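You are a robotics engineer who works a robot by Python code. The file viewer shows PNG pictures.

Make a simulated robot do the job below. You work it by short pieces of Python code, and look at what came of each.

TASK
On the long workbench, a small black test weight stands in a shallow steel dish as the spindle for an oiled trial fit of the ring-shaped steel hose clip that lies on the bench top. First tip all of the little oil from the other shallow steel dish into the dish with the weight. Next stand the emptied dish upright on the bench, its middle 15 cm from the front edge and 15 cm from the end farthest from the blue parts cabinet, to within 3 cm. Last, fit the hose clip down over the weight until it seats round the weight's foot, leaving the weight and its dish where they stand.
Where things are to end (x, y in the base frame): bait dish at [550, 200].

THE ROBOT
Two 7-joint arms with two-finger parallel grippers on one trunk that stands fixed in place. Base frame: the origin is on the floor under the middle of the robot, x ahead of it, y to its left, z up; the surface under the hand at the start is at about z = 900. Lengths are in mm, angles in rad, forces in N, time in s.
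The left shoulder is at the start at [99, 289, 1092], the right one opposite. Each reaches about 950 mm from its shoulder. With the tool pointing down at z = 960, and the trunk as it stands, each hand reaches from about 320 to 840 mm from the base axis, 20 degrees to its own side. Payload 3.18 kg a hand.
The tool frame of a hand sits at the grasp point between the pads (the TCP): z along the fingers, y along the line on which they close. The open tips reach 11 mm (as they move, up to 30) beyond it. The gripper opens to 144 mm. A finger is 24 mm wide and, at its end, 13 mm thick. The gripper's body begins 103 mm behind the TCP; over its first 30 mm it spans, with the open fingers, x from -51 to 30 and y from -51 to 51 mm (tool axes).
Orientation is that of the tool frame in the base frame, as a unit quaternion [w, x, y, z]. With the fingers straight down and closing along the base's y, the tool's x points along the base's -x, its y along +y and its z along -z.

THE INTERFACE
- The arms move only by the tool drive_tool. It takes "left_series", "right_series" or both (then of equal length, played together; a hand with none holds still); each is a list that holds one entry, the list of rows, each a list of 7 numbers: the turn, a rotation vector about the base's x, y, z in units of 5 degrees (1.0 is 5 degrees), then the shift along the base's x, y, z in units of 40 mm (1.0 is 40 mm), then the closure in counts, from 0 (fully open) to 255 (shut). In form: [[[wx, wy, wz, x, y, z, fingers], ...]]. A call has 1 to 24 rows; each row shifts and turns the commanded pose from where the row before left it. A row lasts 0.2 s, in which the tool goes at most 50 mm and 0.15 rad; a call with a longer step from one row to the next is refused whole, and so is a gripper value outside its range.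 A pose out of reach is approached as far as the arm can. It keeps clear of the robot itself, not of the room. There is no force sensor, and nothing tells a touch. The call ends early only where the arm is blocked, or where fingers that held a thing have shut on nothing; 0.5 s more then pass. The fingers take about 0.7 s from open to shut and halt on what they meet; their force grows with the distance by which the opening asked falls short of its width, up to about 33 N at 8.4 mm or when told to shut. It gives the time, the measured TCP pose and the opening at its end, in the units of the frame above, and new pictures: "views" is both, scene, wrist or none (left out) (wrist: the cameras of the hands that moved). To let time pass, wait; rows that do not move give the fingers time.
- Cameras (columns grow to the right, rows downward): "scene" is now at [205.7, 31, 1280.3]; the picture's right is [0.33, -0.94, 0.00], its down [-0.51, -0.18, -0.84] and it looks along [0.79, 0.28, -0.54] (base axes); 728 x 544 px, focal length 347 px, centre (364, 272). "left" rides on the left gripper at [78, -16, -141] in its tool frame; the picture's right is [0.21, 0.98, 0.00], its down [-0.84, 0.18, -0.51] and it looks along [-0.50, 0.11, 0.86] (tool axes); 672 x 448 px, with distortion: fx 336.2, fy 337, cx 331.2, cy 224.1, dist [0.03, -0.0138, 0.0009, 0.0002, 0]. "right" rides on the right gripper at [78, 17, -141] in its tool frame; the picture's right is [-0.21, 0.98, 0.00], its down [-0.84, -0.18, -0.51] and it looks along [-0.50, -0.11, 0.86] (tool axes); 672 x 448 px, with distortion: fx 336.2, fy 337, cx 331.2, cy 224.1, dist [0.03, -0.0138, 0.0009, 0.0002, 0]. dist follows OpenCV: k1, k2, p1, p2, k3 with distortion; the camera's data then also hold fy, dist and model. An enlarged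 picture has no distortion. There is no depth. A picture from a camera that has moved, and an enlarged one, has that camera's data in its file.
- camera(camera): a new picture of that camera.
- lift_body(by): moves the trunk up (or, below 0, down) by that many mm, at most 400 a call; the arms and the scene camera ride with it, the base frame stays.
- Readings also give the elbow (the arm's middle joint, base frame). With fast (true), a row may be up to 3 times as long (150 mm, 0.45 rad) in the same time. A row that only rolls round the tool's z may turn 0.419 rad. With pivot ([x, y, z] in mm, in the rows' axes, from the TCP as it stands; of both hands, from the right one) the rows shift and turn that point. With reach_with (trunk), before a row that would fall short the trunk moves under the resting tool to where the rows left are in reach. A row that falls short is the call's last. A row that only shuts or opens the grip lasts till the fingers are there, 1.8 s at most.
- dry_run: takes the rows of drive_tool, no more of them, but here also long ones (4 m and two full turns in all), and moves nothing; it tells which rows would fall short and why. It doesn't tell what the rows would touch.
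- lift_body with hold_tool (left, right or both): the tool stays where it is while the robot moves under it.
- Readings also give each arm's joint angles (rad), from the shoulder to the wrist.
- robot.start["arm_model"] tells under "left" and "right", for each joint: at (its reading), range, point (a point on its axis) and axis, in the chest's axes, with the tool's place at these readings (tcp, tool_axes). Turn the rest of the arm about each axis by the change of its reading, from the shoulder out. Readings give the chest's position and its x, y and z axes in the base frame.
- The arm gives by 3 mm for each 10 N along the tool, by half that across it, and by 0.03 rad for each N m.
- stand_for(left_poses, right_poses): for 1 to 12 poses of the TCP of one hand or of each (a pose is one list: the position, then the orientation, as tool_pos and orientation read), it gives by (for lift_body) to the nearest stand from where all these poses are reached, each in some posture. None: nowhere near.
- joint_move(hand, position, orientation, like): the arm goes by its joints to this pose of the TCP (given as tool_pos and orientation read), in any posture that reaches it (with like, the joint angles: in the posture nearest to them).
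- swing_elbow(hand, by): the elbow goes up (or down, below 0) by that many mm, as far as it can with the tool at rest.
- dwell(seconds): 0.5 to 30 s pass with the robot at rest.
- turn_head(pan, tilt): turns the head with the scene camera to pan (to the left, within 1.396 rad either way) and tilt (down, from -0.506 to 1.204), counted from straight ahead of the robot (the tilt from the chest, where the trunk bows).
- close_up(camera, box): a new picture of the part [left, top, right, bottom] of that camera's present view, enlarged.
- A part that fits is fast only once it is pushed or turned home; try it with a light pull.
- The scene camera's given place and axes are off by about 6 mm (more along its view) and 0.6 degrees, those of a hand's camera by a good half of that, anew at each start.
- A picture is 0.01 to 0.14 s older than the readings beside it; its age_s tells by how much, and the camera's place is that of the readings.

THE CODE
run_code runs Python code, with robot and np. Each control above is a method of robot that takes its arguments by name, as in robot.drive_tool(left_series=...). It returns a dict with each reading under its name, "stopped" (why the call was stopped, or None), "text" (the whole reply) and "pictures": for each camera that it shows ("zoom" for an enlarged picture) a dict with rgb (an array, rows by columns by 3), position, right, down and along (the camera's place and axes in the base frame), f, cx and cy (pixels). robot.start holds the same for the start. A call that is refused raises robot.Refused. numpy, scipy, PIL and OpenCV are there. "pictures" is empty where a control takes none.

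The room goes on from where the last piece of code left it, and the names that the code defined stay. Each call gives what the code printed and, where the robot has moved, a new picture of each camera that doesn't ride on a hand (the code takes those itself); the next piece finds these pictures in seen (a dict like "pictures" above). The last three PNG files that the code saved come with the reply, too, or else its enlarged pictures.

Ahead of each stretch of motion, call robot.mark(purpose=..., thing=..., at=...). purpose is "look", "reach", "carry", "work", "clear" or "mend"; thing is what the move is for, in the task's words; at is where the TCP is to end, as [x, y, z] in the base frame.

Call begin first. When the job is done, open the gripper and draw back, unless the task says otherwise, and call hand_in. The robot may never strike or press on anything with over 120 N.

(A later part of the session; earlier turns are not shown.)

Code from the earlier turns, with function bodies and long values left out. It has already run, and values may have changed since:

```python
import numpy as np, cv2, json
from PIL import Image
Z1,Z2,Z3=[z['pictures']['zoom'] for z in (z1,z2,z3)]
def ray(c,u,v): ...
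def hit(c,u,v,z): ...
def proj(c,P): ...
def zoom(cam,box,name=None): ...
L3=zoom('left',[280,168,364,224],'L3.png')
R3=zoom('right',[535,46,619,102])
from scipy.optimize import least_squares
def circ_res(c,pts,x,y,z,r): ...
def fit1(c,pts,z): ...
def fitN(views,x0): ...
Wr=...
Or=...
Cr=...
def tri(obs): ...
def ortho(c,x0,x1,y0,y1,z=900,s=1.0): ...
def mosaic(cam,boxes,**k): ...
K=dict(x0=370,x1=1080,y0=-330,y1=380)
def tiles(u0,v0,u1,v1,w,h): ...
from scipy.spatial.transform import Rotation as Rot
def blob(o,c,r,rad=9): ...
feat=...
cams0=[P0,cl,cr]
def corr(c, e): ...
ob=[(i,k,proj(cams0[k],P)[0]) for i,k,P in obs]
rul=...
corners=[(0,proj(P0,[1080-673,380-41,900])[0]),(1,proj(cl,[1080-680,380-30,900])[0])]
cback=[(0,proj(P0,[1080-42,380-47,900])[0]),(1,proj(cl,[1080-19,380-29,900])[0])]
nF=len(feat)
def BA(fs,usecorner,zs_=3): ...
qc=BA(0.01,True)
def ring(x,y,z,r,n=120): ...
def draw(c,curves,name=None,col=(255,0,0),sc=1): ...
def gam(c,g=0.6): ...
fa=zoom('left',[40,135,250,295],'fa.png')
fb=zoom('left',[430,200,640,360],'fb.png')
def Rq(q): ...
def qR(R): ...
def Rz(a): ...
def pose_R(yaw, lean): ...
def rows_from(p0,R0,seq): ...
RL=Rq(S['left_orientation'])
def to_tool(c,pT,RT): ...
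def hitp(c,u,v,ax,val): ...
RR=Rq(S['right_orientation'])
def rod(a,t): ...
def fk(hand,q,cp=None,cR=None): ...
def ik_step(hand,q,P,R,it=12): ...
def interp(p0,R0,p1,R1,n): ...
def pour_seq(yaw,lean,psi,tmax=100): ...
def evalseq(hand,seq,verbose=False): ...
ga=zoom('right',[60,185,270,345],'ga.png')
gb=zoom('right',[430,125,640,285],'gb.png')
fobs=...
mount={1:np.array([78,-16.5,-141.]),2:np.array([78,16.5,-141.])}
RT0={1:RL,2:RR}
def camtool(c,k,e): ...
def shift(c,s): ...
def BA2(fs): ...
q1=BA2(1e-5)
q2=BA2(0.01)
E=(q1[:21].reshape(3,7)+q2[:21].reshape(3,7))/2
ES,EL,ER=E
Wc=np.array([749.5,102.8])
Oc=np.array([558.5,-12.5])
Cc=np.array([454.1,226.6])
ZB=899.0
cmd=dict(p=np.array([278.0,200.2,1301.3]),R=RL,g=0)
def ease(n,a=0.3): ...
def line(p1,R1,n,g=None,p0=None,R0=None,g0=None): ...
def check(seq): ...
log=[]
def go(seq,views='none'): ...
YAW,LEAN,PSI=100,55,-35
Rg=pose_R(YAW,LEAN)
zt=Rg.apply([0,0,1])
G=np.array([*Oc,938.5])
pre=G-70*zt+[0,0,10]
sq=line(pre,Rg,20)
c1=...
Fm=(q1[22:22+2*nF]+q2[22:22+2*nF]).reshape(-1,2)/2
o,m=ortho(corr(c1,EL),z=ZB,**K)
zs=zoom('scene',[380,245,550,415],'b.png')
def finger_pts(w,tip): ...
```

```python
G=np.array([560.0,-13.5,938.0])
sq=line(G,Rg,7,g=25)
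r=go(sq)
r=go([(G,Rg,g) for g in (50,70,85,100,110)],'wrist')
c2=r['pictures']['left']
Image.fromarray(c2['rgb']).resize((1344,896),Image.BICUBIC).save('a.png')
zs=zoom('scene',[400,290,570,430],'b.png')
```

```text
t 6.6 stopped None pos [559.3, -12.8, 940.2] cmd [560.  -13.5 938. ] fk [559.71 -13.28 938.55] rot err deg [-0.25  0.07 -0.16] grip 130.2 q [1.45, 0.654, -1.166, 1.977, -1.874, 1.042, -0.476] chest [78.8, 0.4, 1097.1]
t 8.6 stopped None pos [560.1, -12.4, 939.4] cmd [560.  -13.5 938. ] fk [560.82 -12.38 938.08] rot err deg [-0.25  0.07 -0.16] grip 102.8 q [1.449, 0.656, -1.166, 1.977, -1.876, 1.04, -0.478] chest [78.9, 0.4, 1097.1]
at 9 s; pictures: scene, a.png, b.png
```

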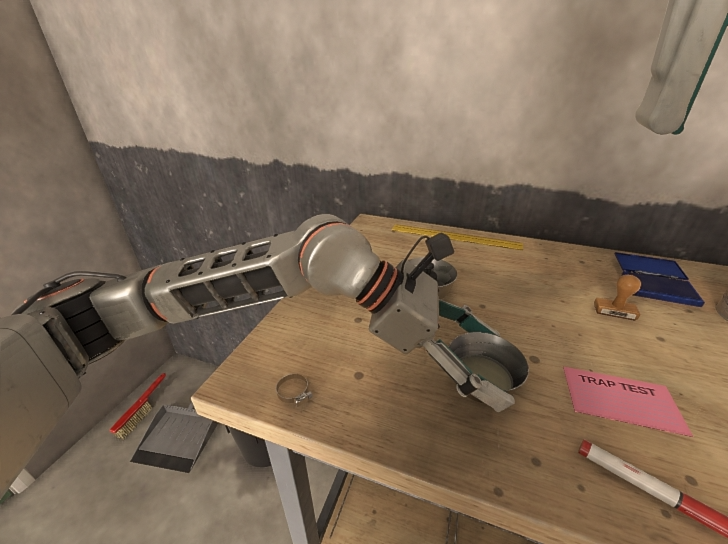

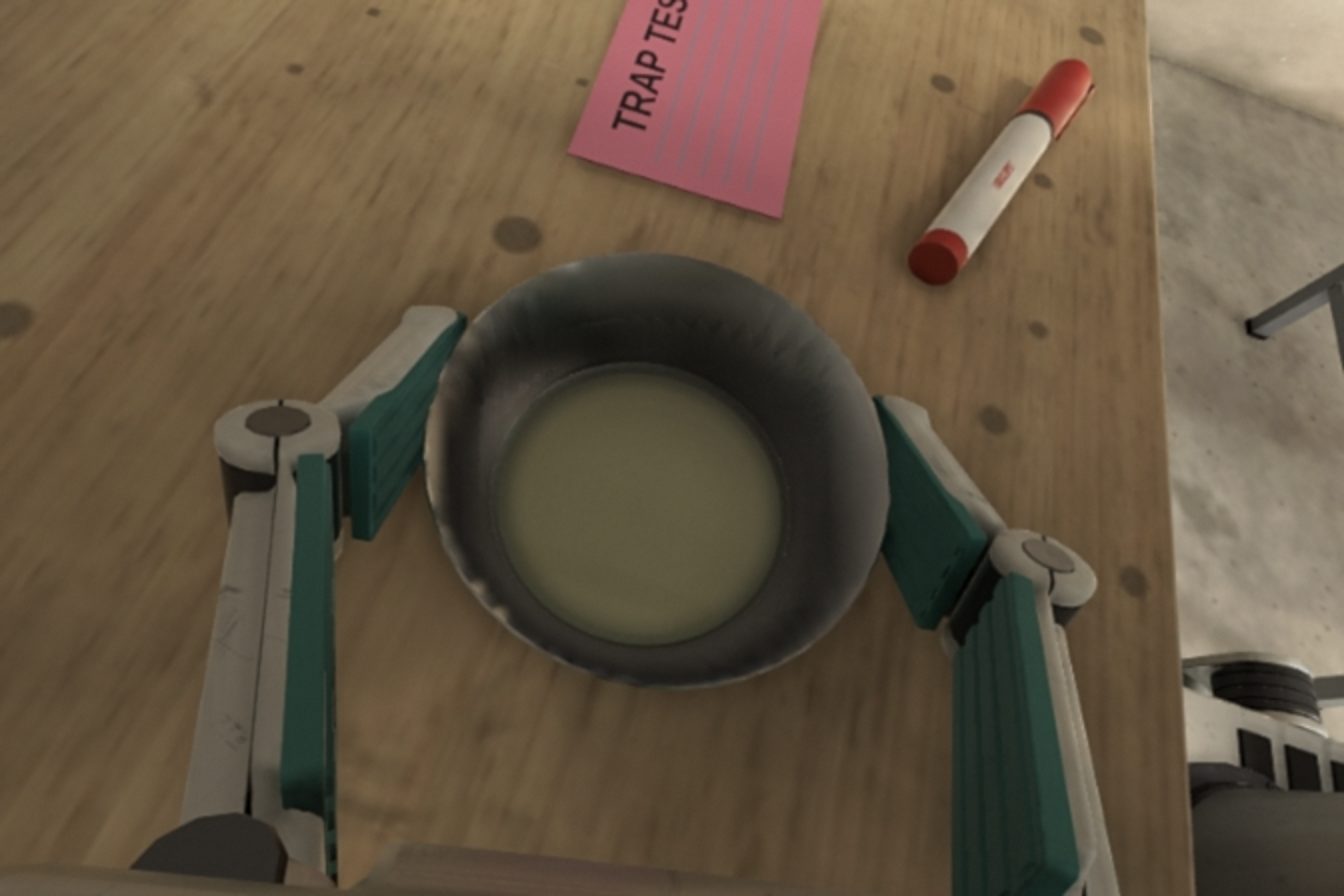

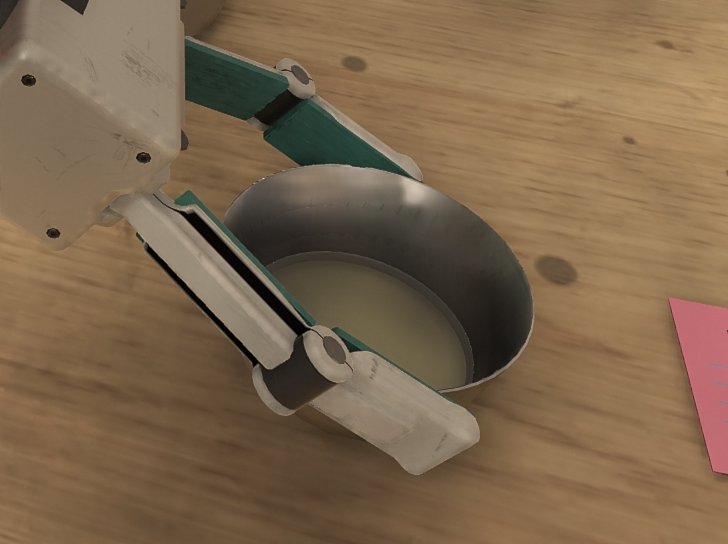

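```python
from scipy.spatial import cKDTree
from scipy.interpolate import CubicSpline,PchipInterpolator
Gc=cmd['p'].copy()
dish_off=np.array([558.8,-12.8,939.1])-np.array([559.9,-12.7,939.0])   # rim centre minus TCP, level
def dish_cloud(c,n=90): return np.vstack([ring(c[0],c[1],c[2]-40*t,51.6-11*t,n) for t in np.linspace(0,1,11)]+[ring(c[0],c[1],c[2]-40,r_,n) for r_ in (10,20,30)])
def box(x,y,z,n=(5,4,12)): return np.array(np.meshgrid(np.linspace(*x,n[0]),np.linspace(*y,n[1]),np.linspace(*z,n[2]))).reshape(3,-1).T
def hand_cloud(w,tip):
    P=[]
    for s in (-1,1):
        P+=[box((-12,12),(s*w/2,s*(w/2+13)),(tip-58,tip)),box((-15,15),(s*w/2,s*(w/2+25)),(tip-75,tip-48),(4,4,4))]
    P+=[box((-51,30),(-51,51),(-190,-103),(8,8,8)),box((50,105),(-45,15),(-170,-120),(5,5,5))]
    return np.vstack(P)
Wcloud=np.vstack([dish_cloud([*Wc,939],200)]+[ring(*Wc,z,16.3,60) for z in range(902,935,3)]+[ring(*Wc,z,9,40) for z in range(946,957,2)])
Wt=cKDTree(Wcloud)
held=np.vstack([Rg.inv().apply(dish_cloud(dish_off))]);hc=hand_cloud(103,22)
a=np.radians(180+YAW+PSI);dp=np.array([np.cos(a),np.sin(a),0]);axp=np.cross([0,0,1],dp)
hf=PchipInterpolator([0,20,35,50,65,80,110],[1008,986,971,960,954,953,953])
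sf=PchipInterpolator([0,35,50,80,110],[-36,-33,-31.5,-31,-31])
def pour_pose(th):
    T=Rot.from_rotvec(axp*np.radians(th));lip=np.array([*Wc,hf(th)])+sf(th)*dp
    return lip+T.apply(-51.5*dp-dish_off),T*Rg
for th in range(0,111,10):
    P,R=pour_pose(th); print(th,P,Wt.query(R.apply(held)+P)[0].min().round(1),Wt.query(R.apply(hc)+P)[0].min().round(1),(R.apply(hc)+P)[:,2].min().round())
def bez(pts,ts):
    pts=np.array(pts,float);tt=np.linspace(0,1,400)
    from math import comb
    n=len(pts)-1;C=sum(comb(n,i)*np.outer((1-tt)**(n-i)*tt**i,pts[i]) for i in range(n+1))
    s=np.r_[0,np.cumsum(np.linalg.norm(np.diff(C,axis=0),axis=1))];s/=s[-1]
    return np.stack([np.interp(ts,s,C[:,k]) for k in range(3)],1)
TH0=20
P20,R20=pour_pose(TH0)
n=20;ts=ease(n,0.35)
path=bez([Gc,Gc+[0,0,90],[610,120,1025],[730,185,1015],P20],ts)
u=np.clip((np.arange(1,n+1)/n-0.55)/0.45,0,1);ths=TH0*u*u*(3-2*u)
carry=[(P,Rot.from_rotvec(axp*np.radians(t))*Rg,110) for P,t in zip(path,ths)]
print([Wt.query(R.apply(np.vstack([held,hc]))+P)[0].min().round() for P,R,_ in carry]);print(path[:5])
check(carry+[(*pour_pose(t),110) for t in (50,70,90,108)])
```

```text
0 [ 787.58  182.2  1007.9 ] 29.0 47.3 985.0
10 [ 786.92  180.78 1005.66] 20.3 38.6 976.0
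20 [ 785.57  177.9  1003.71] 14.8 31.3 967.0
30 [ 783.58  173.63 1001.55] 13.3 25.4 959.0
40 [ 780.95  167.99 1000.23] 12.1 19.5 953.0
50 [777.85 161.34 999.81] 10.8 14.2 950.0
60 [ 774.6   154.37 1000.27] 10.6 10.4 949.0
70 [ 771.06  146.77 1002.37] 12.7 8.8 947.0
80 [ 767.33  138.77 1004.25] 15.9 8.4 947.0
90 [ 763.51  130.58 1005.06] 18.9 8.7 948.0
100 [ 759.69  122.39 1004.28] 21.4 9.3 948.0
110 [ 755.98  114.44 1001.95] 22.1 10.0 949.0
[np.float64(84.0), np.float64(85.0), np.float64(87.0), np.float64(88.0), np.float64(87.0), np.float64(84.0), np.float64(78.0), np.float64(64.0), np.float64(55.0), np.float64(44.0), np.float64(38.0), np.float64(37.0), np.float64(28.0), np.float64(25.0), np.float64(26.0), np.float64(23.0), np.float64(19.0), np.float64(16.0), np.float64(15.0), np.float64(15.0)]
[[560.01 -13.48 939.94]
 [560.15 -13.12 945.7 ]
 [560.81 -11.47 955.14]
 [562.8   -6.88 967.59]
 [567.27   2.55 981.3 ]]
rows 24 max step mm 26.859396204114276 rad 0.5235987755982991
every row is in reach
at 9 s; pictures: scene
```

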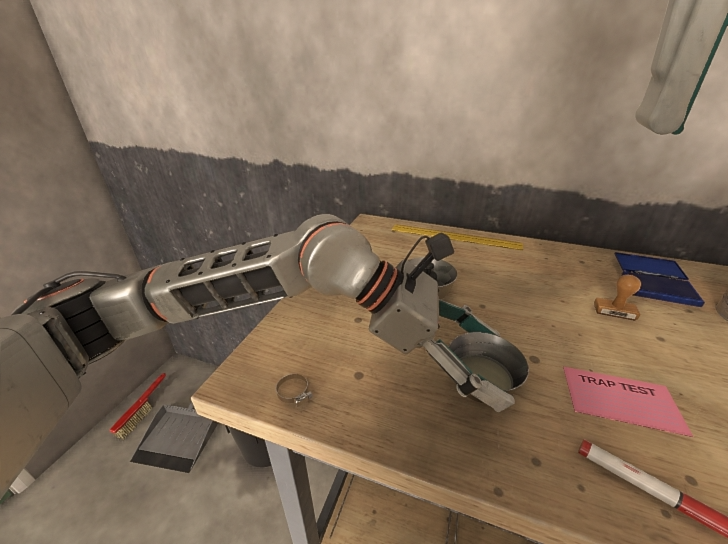

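```python
hf=PchipInterpolator([0,20,35,50,65,80,110],[1008,986,972,962,957,956,955])
robot.mark(purpose='carry',thing='steel dish with the oil',at=P20.tolist())
r=go(carry,'wrist');c3=r['pictures']['left']
def held_rings(P,R):
    T=R*Rg.inv(); return [T.apply(ring(*dish_off,51.5))+P,T.apply(ring(*(dish_off-[0,0,38]),39.3))+P,np.array([T.apply(dish_off+51.5*dp)+P-[0,0,k] for k in range(0,50,3)])]
def show(r,box=[380,190,490,310]):
    cur=held_rings(cmd['p'],cmd['R'])+[ring(*Wc,939,51.5),ring(*Wc,953,9,30)]
    draw(corr(r['pictures']['left'],EL),cur,'a.png',sc=2)
    draw(corr(zoom('scene',box),ES),cur,'b.png')
show(r,[330,170,490,310])
```

```text
t 13.0 stopped None pos [785.0, 177.1, 1003.2] cmd [ 785.57  177.9  1003.71] fk [ 784.76  177.45 1003.99] rot err deg [-0.07 -0.   -0.01] grip 102.8 q [1.826, 0.548, -1.267, 1.061, -1.735, 1.555, -1.452] chest [78.9, 0.4, 1097.1]
at 13 s; pictures: scene, a.png, b.png
```

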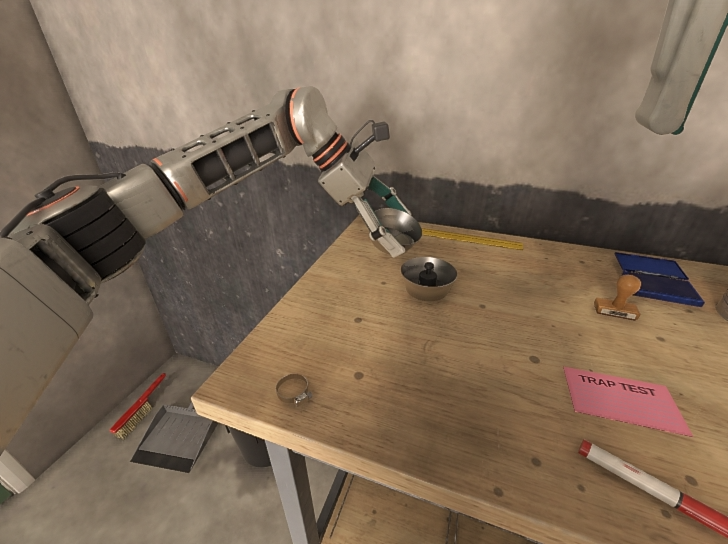

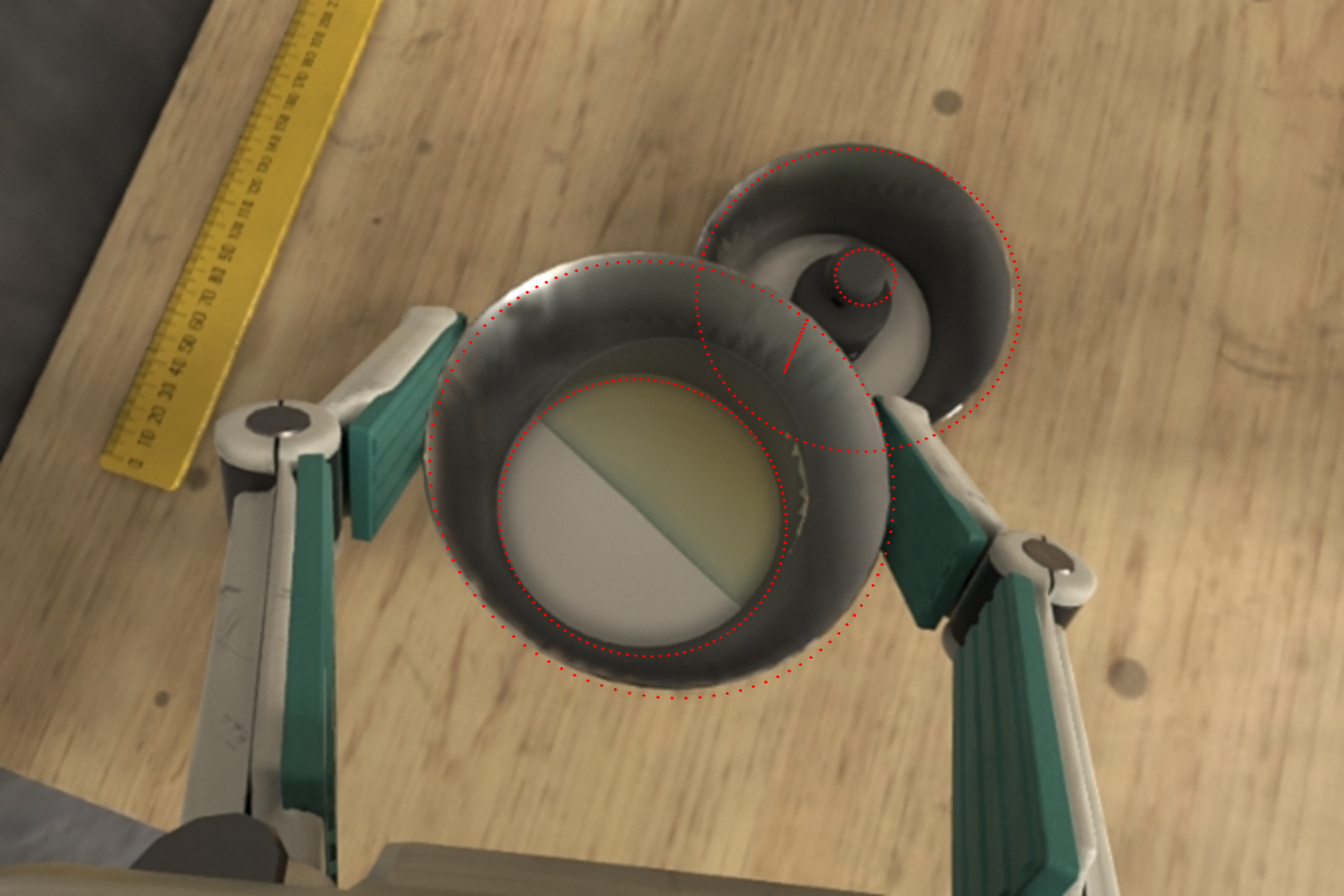

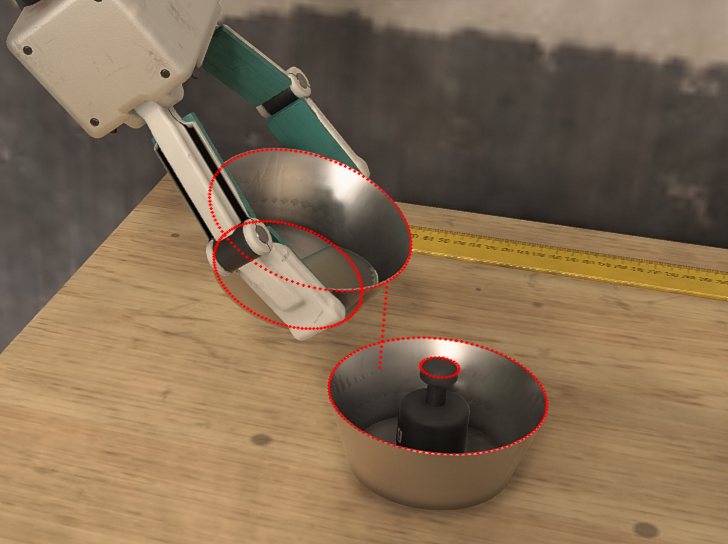

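```python
ths=20+np.cumsum([1.5,3.5,5,5,5,4,3,2.2]+[1.8]*16)
sq=[(*pour_pose(t),110) for t in ths]
print(ths[-1])
if check(sq):
    robot.mark(purpose='work',thing='oil into the dish with the weight',at=pour_pose(105)[0].tolist())
    r=go(sq,'wrist');c4=r['pictures']['left']
    Image.fromarray(c4['rgb']).resize((1344,896),Image.BICUBIC).save('a.png');zoom('scene',[370,200,490,310],'b.png')
```

```text
77.99999999999996
rows 24 max step mm 3.326500728647368 rad 0.08726646259971649
every row is in reach
t 18.3 stopped None pos [767.7, 140.0, 1006.9] cmd [ 768.08  140.39 1006.99] fk [ 766.75  140.65 1006.64] rot err deg [-0.13 -0.23 -0.2 ] grip 102.8 q [2.159, 0.335, -1.782, 1.47, -2.426, 1.689, -1.1] chest [78.9, 0.5, 1097.1]
at 19 s; pictures: scene, a.png, b.png
```

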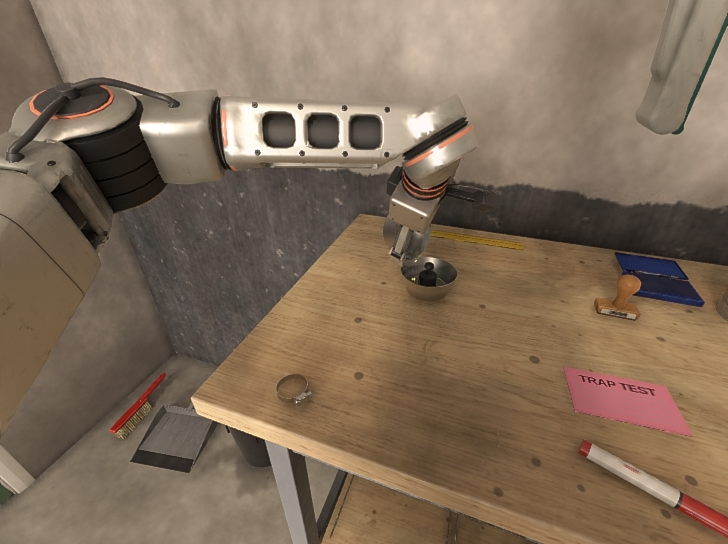

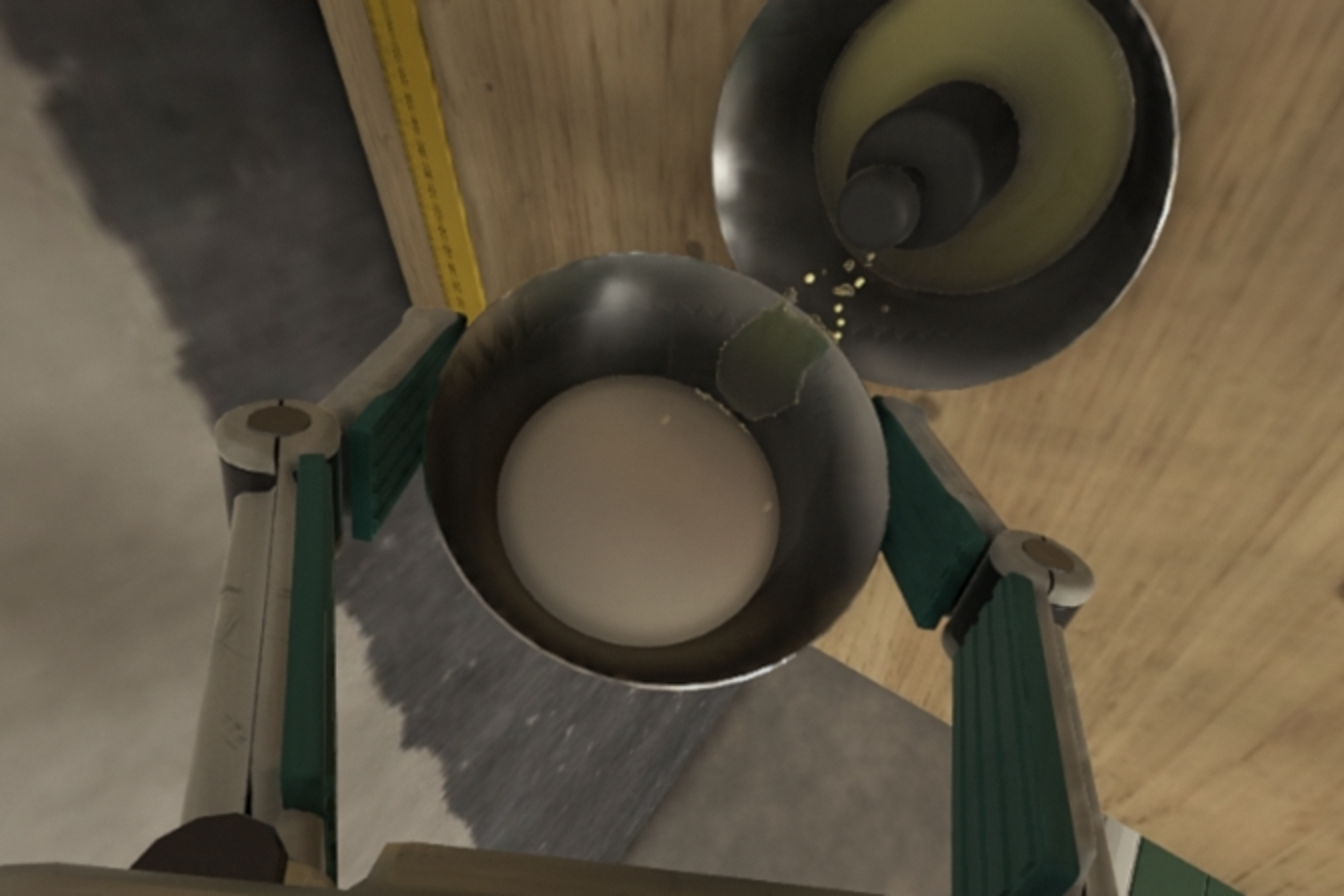

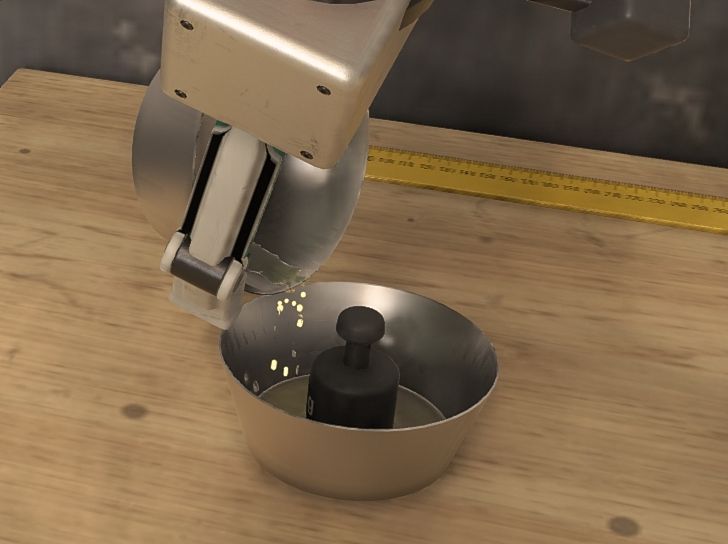

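```python
sf=PchipInterpolator([0,35,50,78,110],[-36,-33,-31.5,-31,-29.5])
ths=78+27*ease(10)
sq=[(*pour_pose(t),110) for t in ths]; sq+= [sq[-1]]*12
if check(sq):
    r=go(sq,'wrist');c5=r['pictures']['left']
    Image.fromarray(c5['rgb']).resize((1344,896),Image.BICUBIC).save('a.png');zoom('scene',[370,200,490,310],'b.png');zoom('left',[320,110,470,210],'c.png')
```

```text
rows 22 max step mm 3.7195140771692747 rad 0.0673198425769243
every row is in reach
t 25.1 stopped None pos [756.1, 116.4, 1006.5] cmd [ 757.31  117.28 1005.39] fk [ 756.66  119.57 1006.31] rot err deg [-0.29  0.12 -0.13] grip 102.8 q [2.288, 0.065, -2.107, 1.499, -2.601, 1.822, -1.016] chest [78.1, 1.2, 1098.0]
at 25 s; pictures: scene, a.png, b.png, c.png
```

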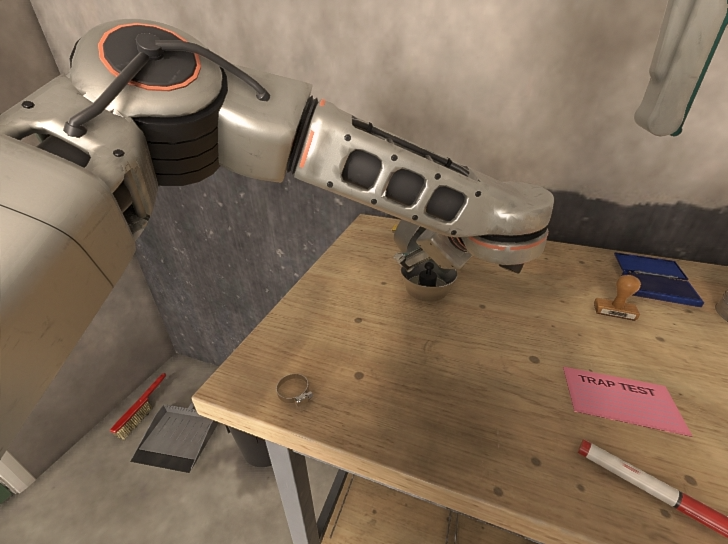

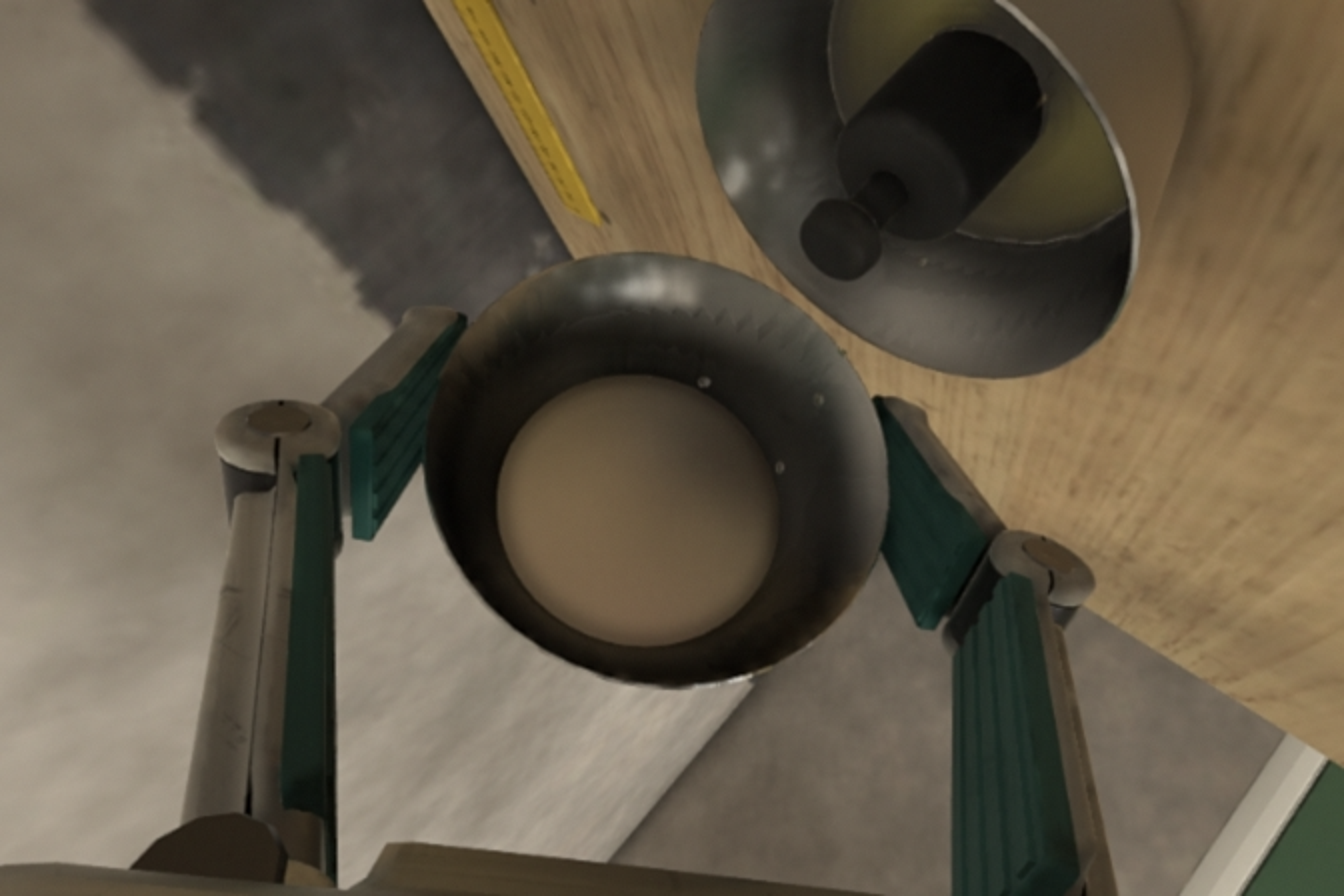

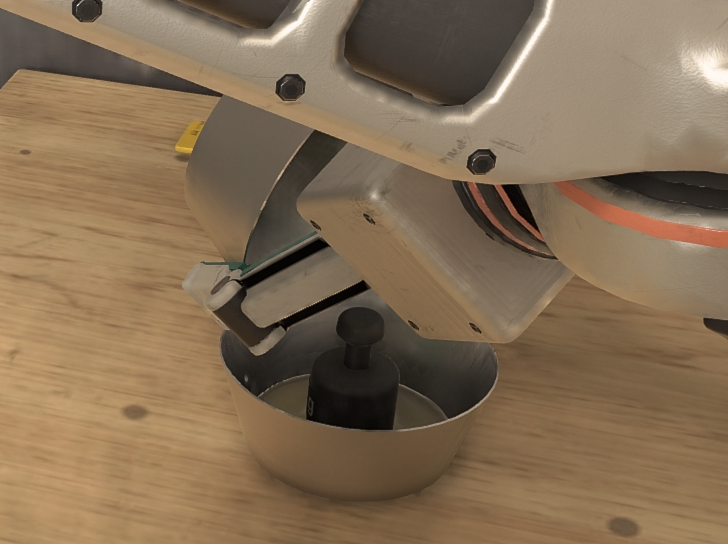

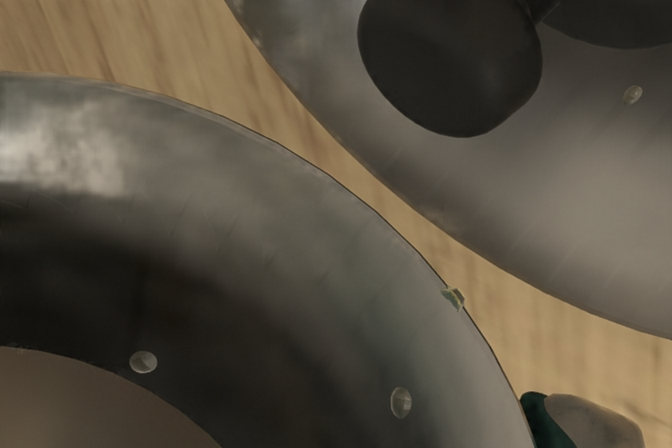

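```python
r=robot.dwell(seconds=4);print(r['time_s'])
zoom('left',[190,90,490,350],'a.png');zoom('scene',[370,230,490,330],'b.png');
```

```text
29.1
at 29 s; pictures: scene, a.png, b.png
```

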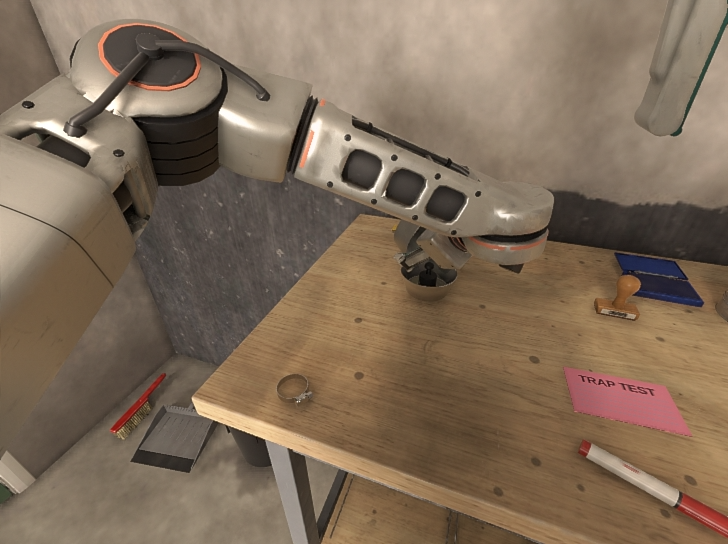

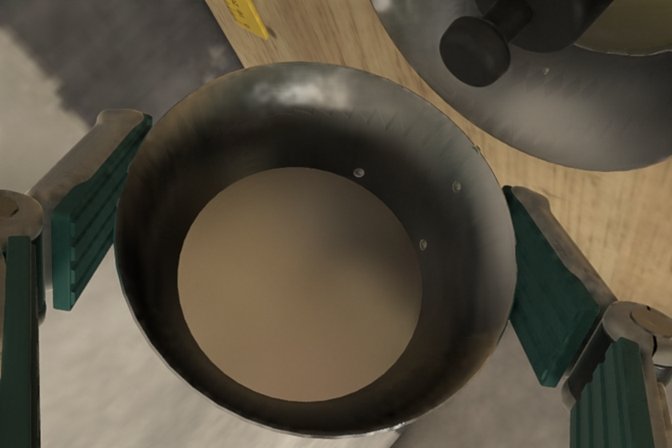

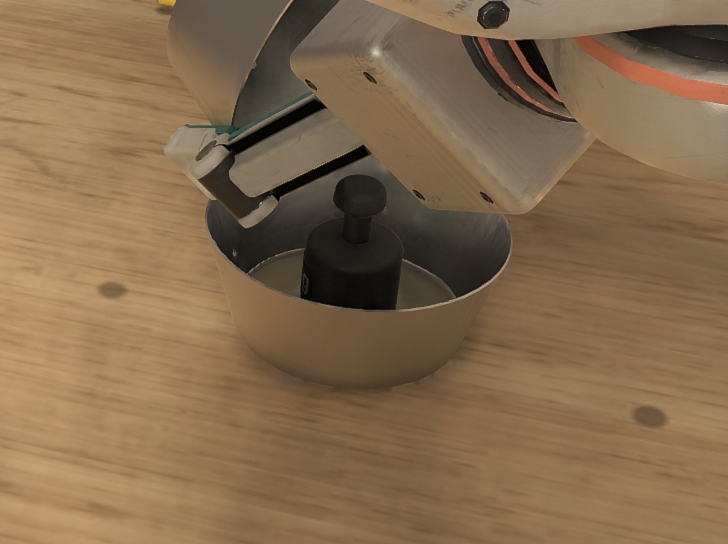

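```python
Pset=np.array([552.5,199.5,937.5])
n=24
ths=np.r_[105*(1-ease(17,0.25)),np.zeros(7)]
w=np.r_[np.zeros(7),ease(17,0.4)]
up=np.r_[ease(7),np.ones(17)]*12
dn=np.r_[np.zeros(14),ease(10,0.45)]
sq=[]
for t,w_,u_,d_ in zip(ths,w,up,dn):
    P,R=pour_pose(t);P=P+[0,0,u_]
    P[:2]=P[:2]*(1-w_)+Pset[:2]*w_;P[2]=P[2]*(1-d_)+(Pset[2]+10)*d_
    sq.append((P,R,110))
allc=np.vstack([held,hc])
print([(int(Wt.query(R.apply(allc)+P)[0].min()),int((R.apply(allc)+P)[:,2].min())) for P,R,_ in sq])
if check(sq) and min(Wt.query(R.apply(allc)+P)[0].min() for P,R,_ in sq)>9:
    robot.mark(purpose='carry',thing='emptied steel dish',at=Pset.tolist())
    r=go(sq,'wrist');c6=r['pictures']['left']
    show(r,[230,260,400,420])
```

```text
[(12, 951), (13, 952), (16, 955), (18, 957), (20, 959), (22, 961), (24, 961), (24, 958), (22, 956), (21, 956), (20, 958), (23, 962), (29, 967), (35, 972), (42, 974), (49, 973), (61, 966), (73, 956), (78, 943), (84, 930), (90, 920), (96, 913), (100, 909), (102, 907)]
rows 24 max step mm 24.278056313391268 rad 0.1437329972230628
every row is in reach
t 34.3 stopped None pos [551.3, 199.0, 949.0] cmd [552.5 199.5 947.5] fk [551.04 200.9  948.35] rot err deg [-0.03  0.09 -0.17] grip 102.8 q [1.424, 1.175, -1.115, 1.993, -1.347, 1.126, -1.08] chest [78.0, 1.2, 1098.0]
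at 35 s; pictures: scene, a.png, b.png
```

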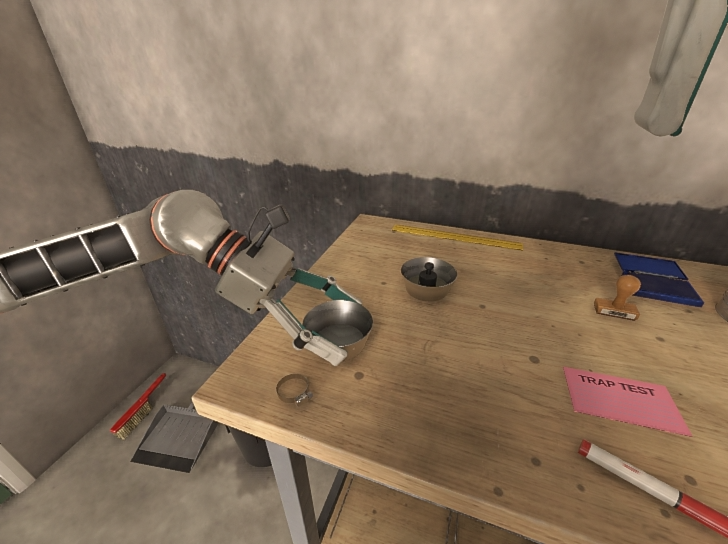

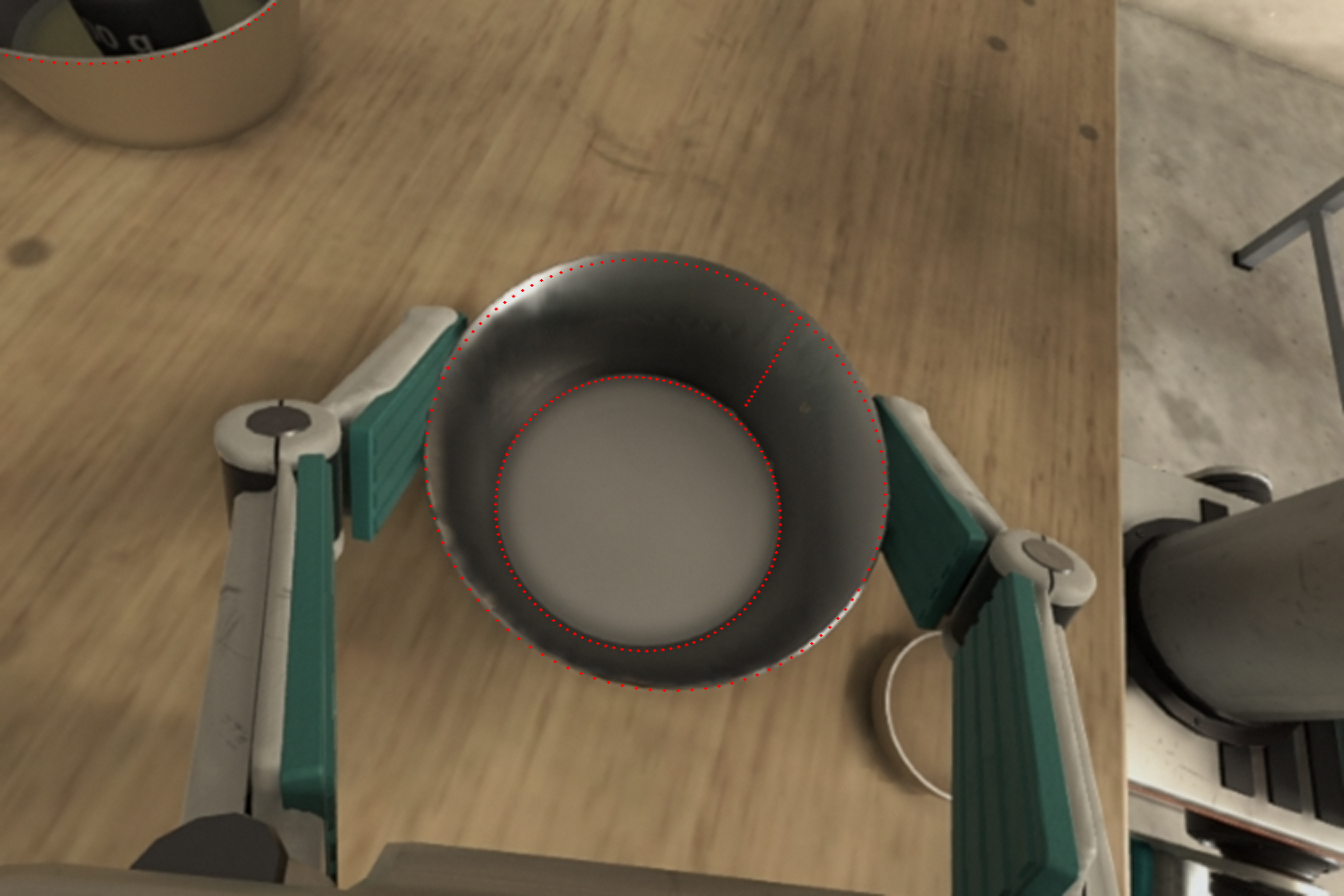

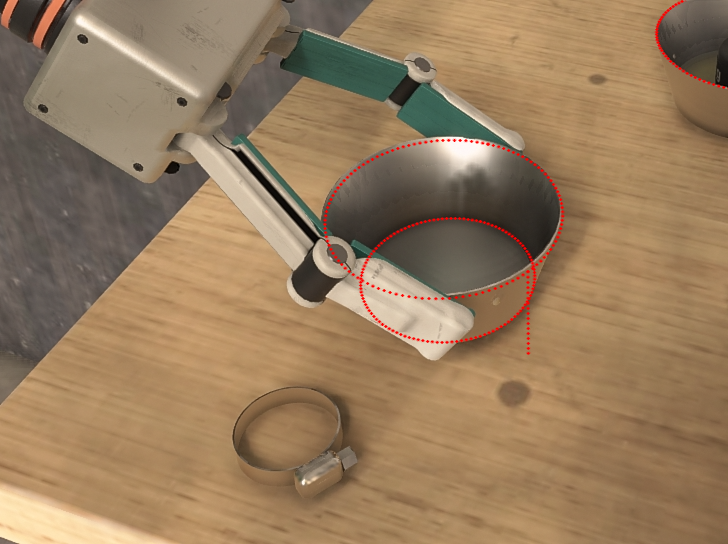

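```python
sq=line(Pset,Rg,4)+[(Pset,Rg,110)]
r=go(sq)
robot.mark(purpose='clear',thing='emptied steel dish',at=[540,215,985])
r=go([(Pset,Rg,g) for g in (70,35)])
zs=zoom('scene',[250,280,400,420]);draw(corr(zs,ES),[ring(550,200,939.1,51.5),ring(*Cc,908.1,20.45,50)],'a.png')
cZ3,cL3,cR3=corr(Z3,ES),corr(L3,EL),corr(R3,ER)
print('screw top face',tri([(cZ3,491,300),(cL3,227,198),(cR3,214,228)]))
print('housing top centre',hit(cZ3,415,333,908),hit(cL3,268,165,908),hit(cR3,285,168,908))
print('ends',hit(cL3,288,135,907),hit(cL3,243,189,907),hit(cL3,219,208,907))
```

```text
t 36.0 stopped None pos [551.1, 200.7, 938.0] cmd [552.5 199.5 937.5] fk [551.3  201.72 938.15] rot err deg [-0.08  0.19 -0.31] grip 102.8 q [1.405, 1.176, -1.121, 1.99, -1.346, 1.112, -1.096] chest [78.1, 1.2, 1098.0]
t 37.1 stopped None pos [551.1, 200.6, 937.8] cmd [552.5 199.5 937.5] fk [551.33 201.82 938.03] rot err deg [-0.03  0.09 -0.17] grip 124.1 q [1.405, 1.176, -1.121, 1.99, -1.347, 1.112, -1.096] chest [78.0, 1.2, 1098.0]
screw top face (array([451.48, 198.12, 906.25]), [1.8, 0.4, 2.0])
housing top centre [442.48 206.93 908.  ] [441.69 205.21 908.  ] [442.77 205.58 908.  ]
ends [434.45 208.12 907.  ] [448.77 201.05 907.  ] [454.24 196.81 907.  ]
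at 37 s; pictures: scene, a.png
```

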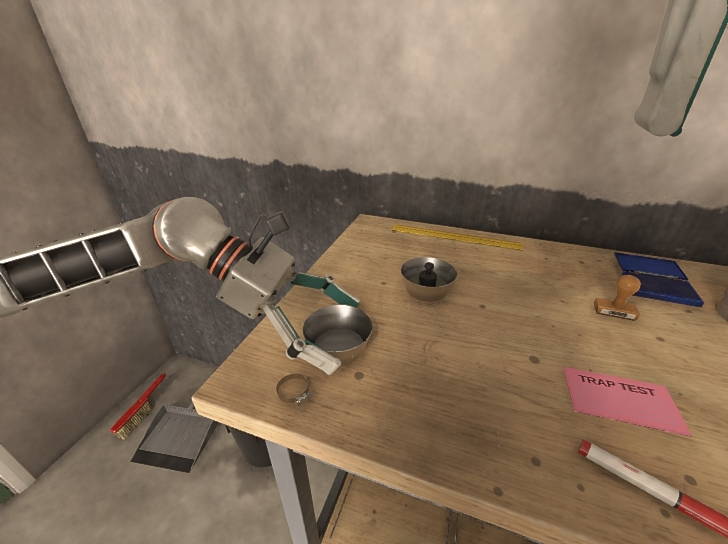

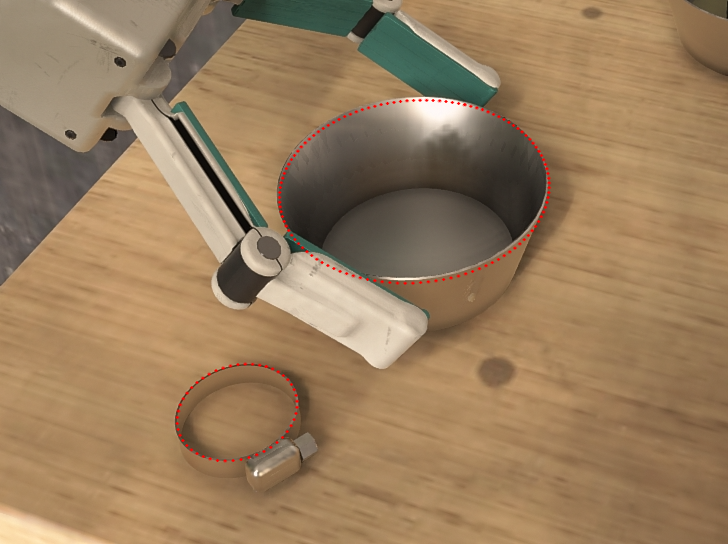

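```python
Rc=pose_R(47,0)
Pc=np.array([Cc[0]+1,Cc[1]-0.5,978.])
n=16;ts=ease(n,0.35)
path=bez([Pset,Pset+[0,15,70],[500,225,1015],[Pc[0],Pc[1],1015],Pc],ts)
wv=(Rc*Rg.inv()).as_rotvec();tr=np.r_[0,ease(n-1,0.3)]
gs=np.r_[np.full(6,35),np.linspace(35,161,8)[1:],np.full(3,161)]
sq=[(P,Rot.from_rotvec(wv*t)*Rg,g) for P,t,g in zip(path,tr,gs)]
Dt=cKDTree(dish_cloud([550.5,201,939],200))
def wid(g): return 144*(1-g/255)
def tipz(w): return 10.5+19.5*(1-(w/144)**2)
cl_=[int(Dt.query(R.apply(hand_cloud(wid(g),tipz(wid(g))))+P)[0].min()) for P,R,g in sq];print(cl_)
print([int(Dt.query(R.apply(hand_cloud(wid(g),tipz(wid(g))))+P)[0].min()) for (P,R,_),g in zip(sq,np.r_[35,35,gs])])
rest=[(np.array([*Cc,931]),Rc,161),(np.array([*Cc,1000]),Rc,161),(np.array([*Wc,1002]),Rc,161),(np.array([*Wc,932]),Rc,161)]
if check(sq+rest) and check(sq) and min(cl_)>=8:
    robot.mark(purpose='reach',thing='hose clip',at=[*Cc,931])
    r=go(sq,'wrist');c7=r['pictures']['left']
    h7=zoom('left',[220,100,450,270]);draw(corr(h7,EL),[ring(*Cc,908.1,20.45,40)],'a.png',sc=2)
    s7=zoom('scene',[235,300,375,415]);draw(corr(s7,ES),[ring(*Cc,908.1,20.45,40),Rc.apply(finger_pts(r['left_grip_width']+1,28))+r['left_tool_pos']],'b.png',sc=2)
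```

```text
[8, 8, 9, 9, 15, 27, 37, 48, 57, 54, 42, 33, 24, 18, 14, 13]
[8, 8, 9, 9, 15, 27, 42, 52, 61, 63, 49, 36, 26, 18, 14, 13]
rows 20 max step mm 320.2992350911878 rad 0.12452139277107864
every row is in reach
rows 16 max step mm 15.315582148827598 rad 0.12452139277107864
every row is in reach
t 40.7 stopped None pos [455.0, 226.0, 978.4] cmd [455.1 226.1 978. ] fk [453.72 227.19 978.45] rot err deg [-0.06 -0.15  0.29] grip 52.9 q [2.096, 0.852, -1.485, 2.159, -1.967, 2.119, -1.709] chest [78.1, 1.2, 1098.0]
at 41 s; pictures: scene, a.png, b.png
```

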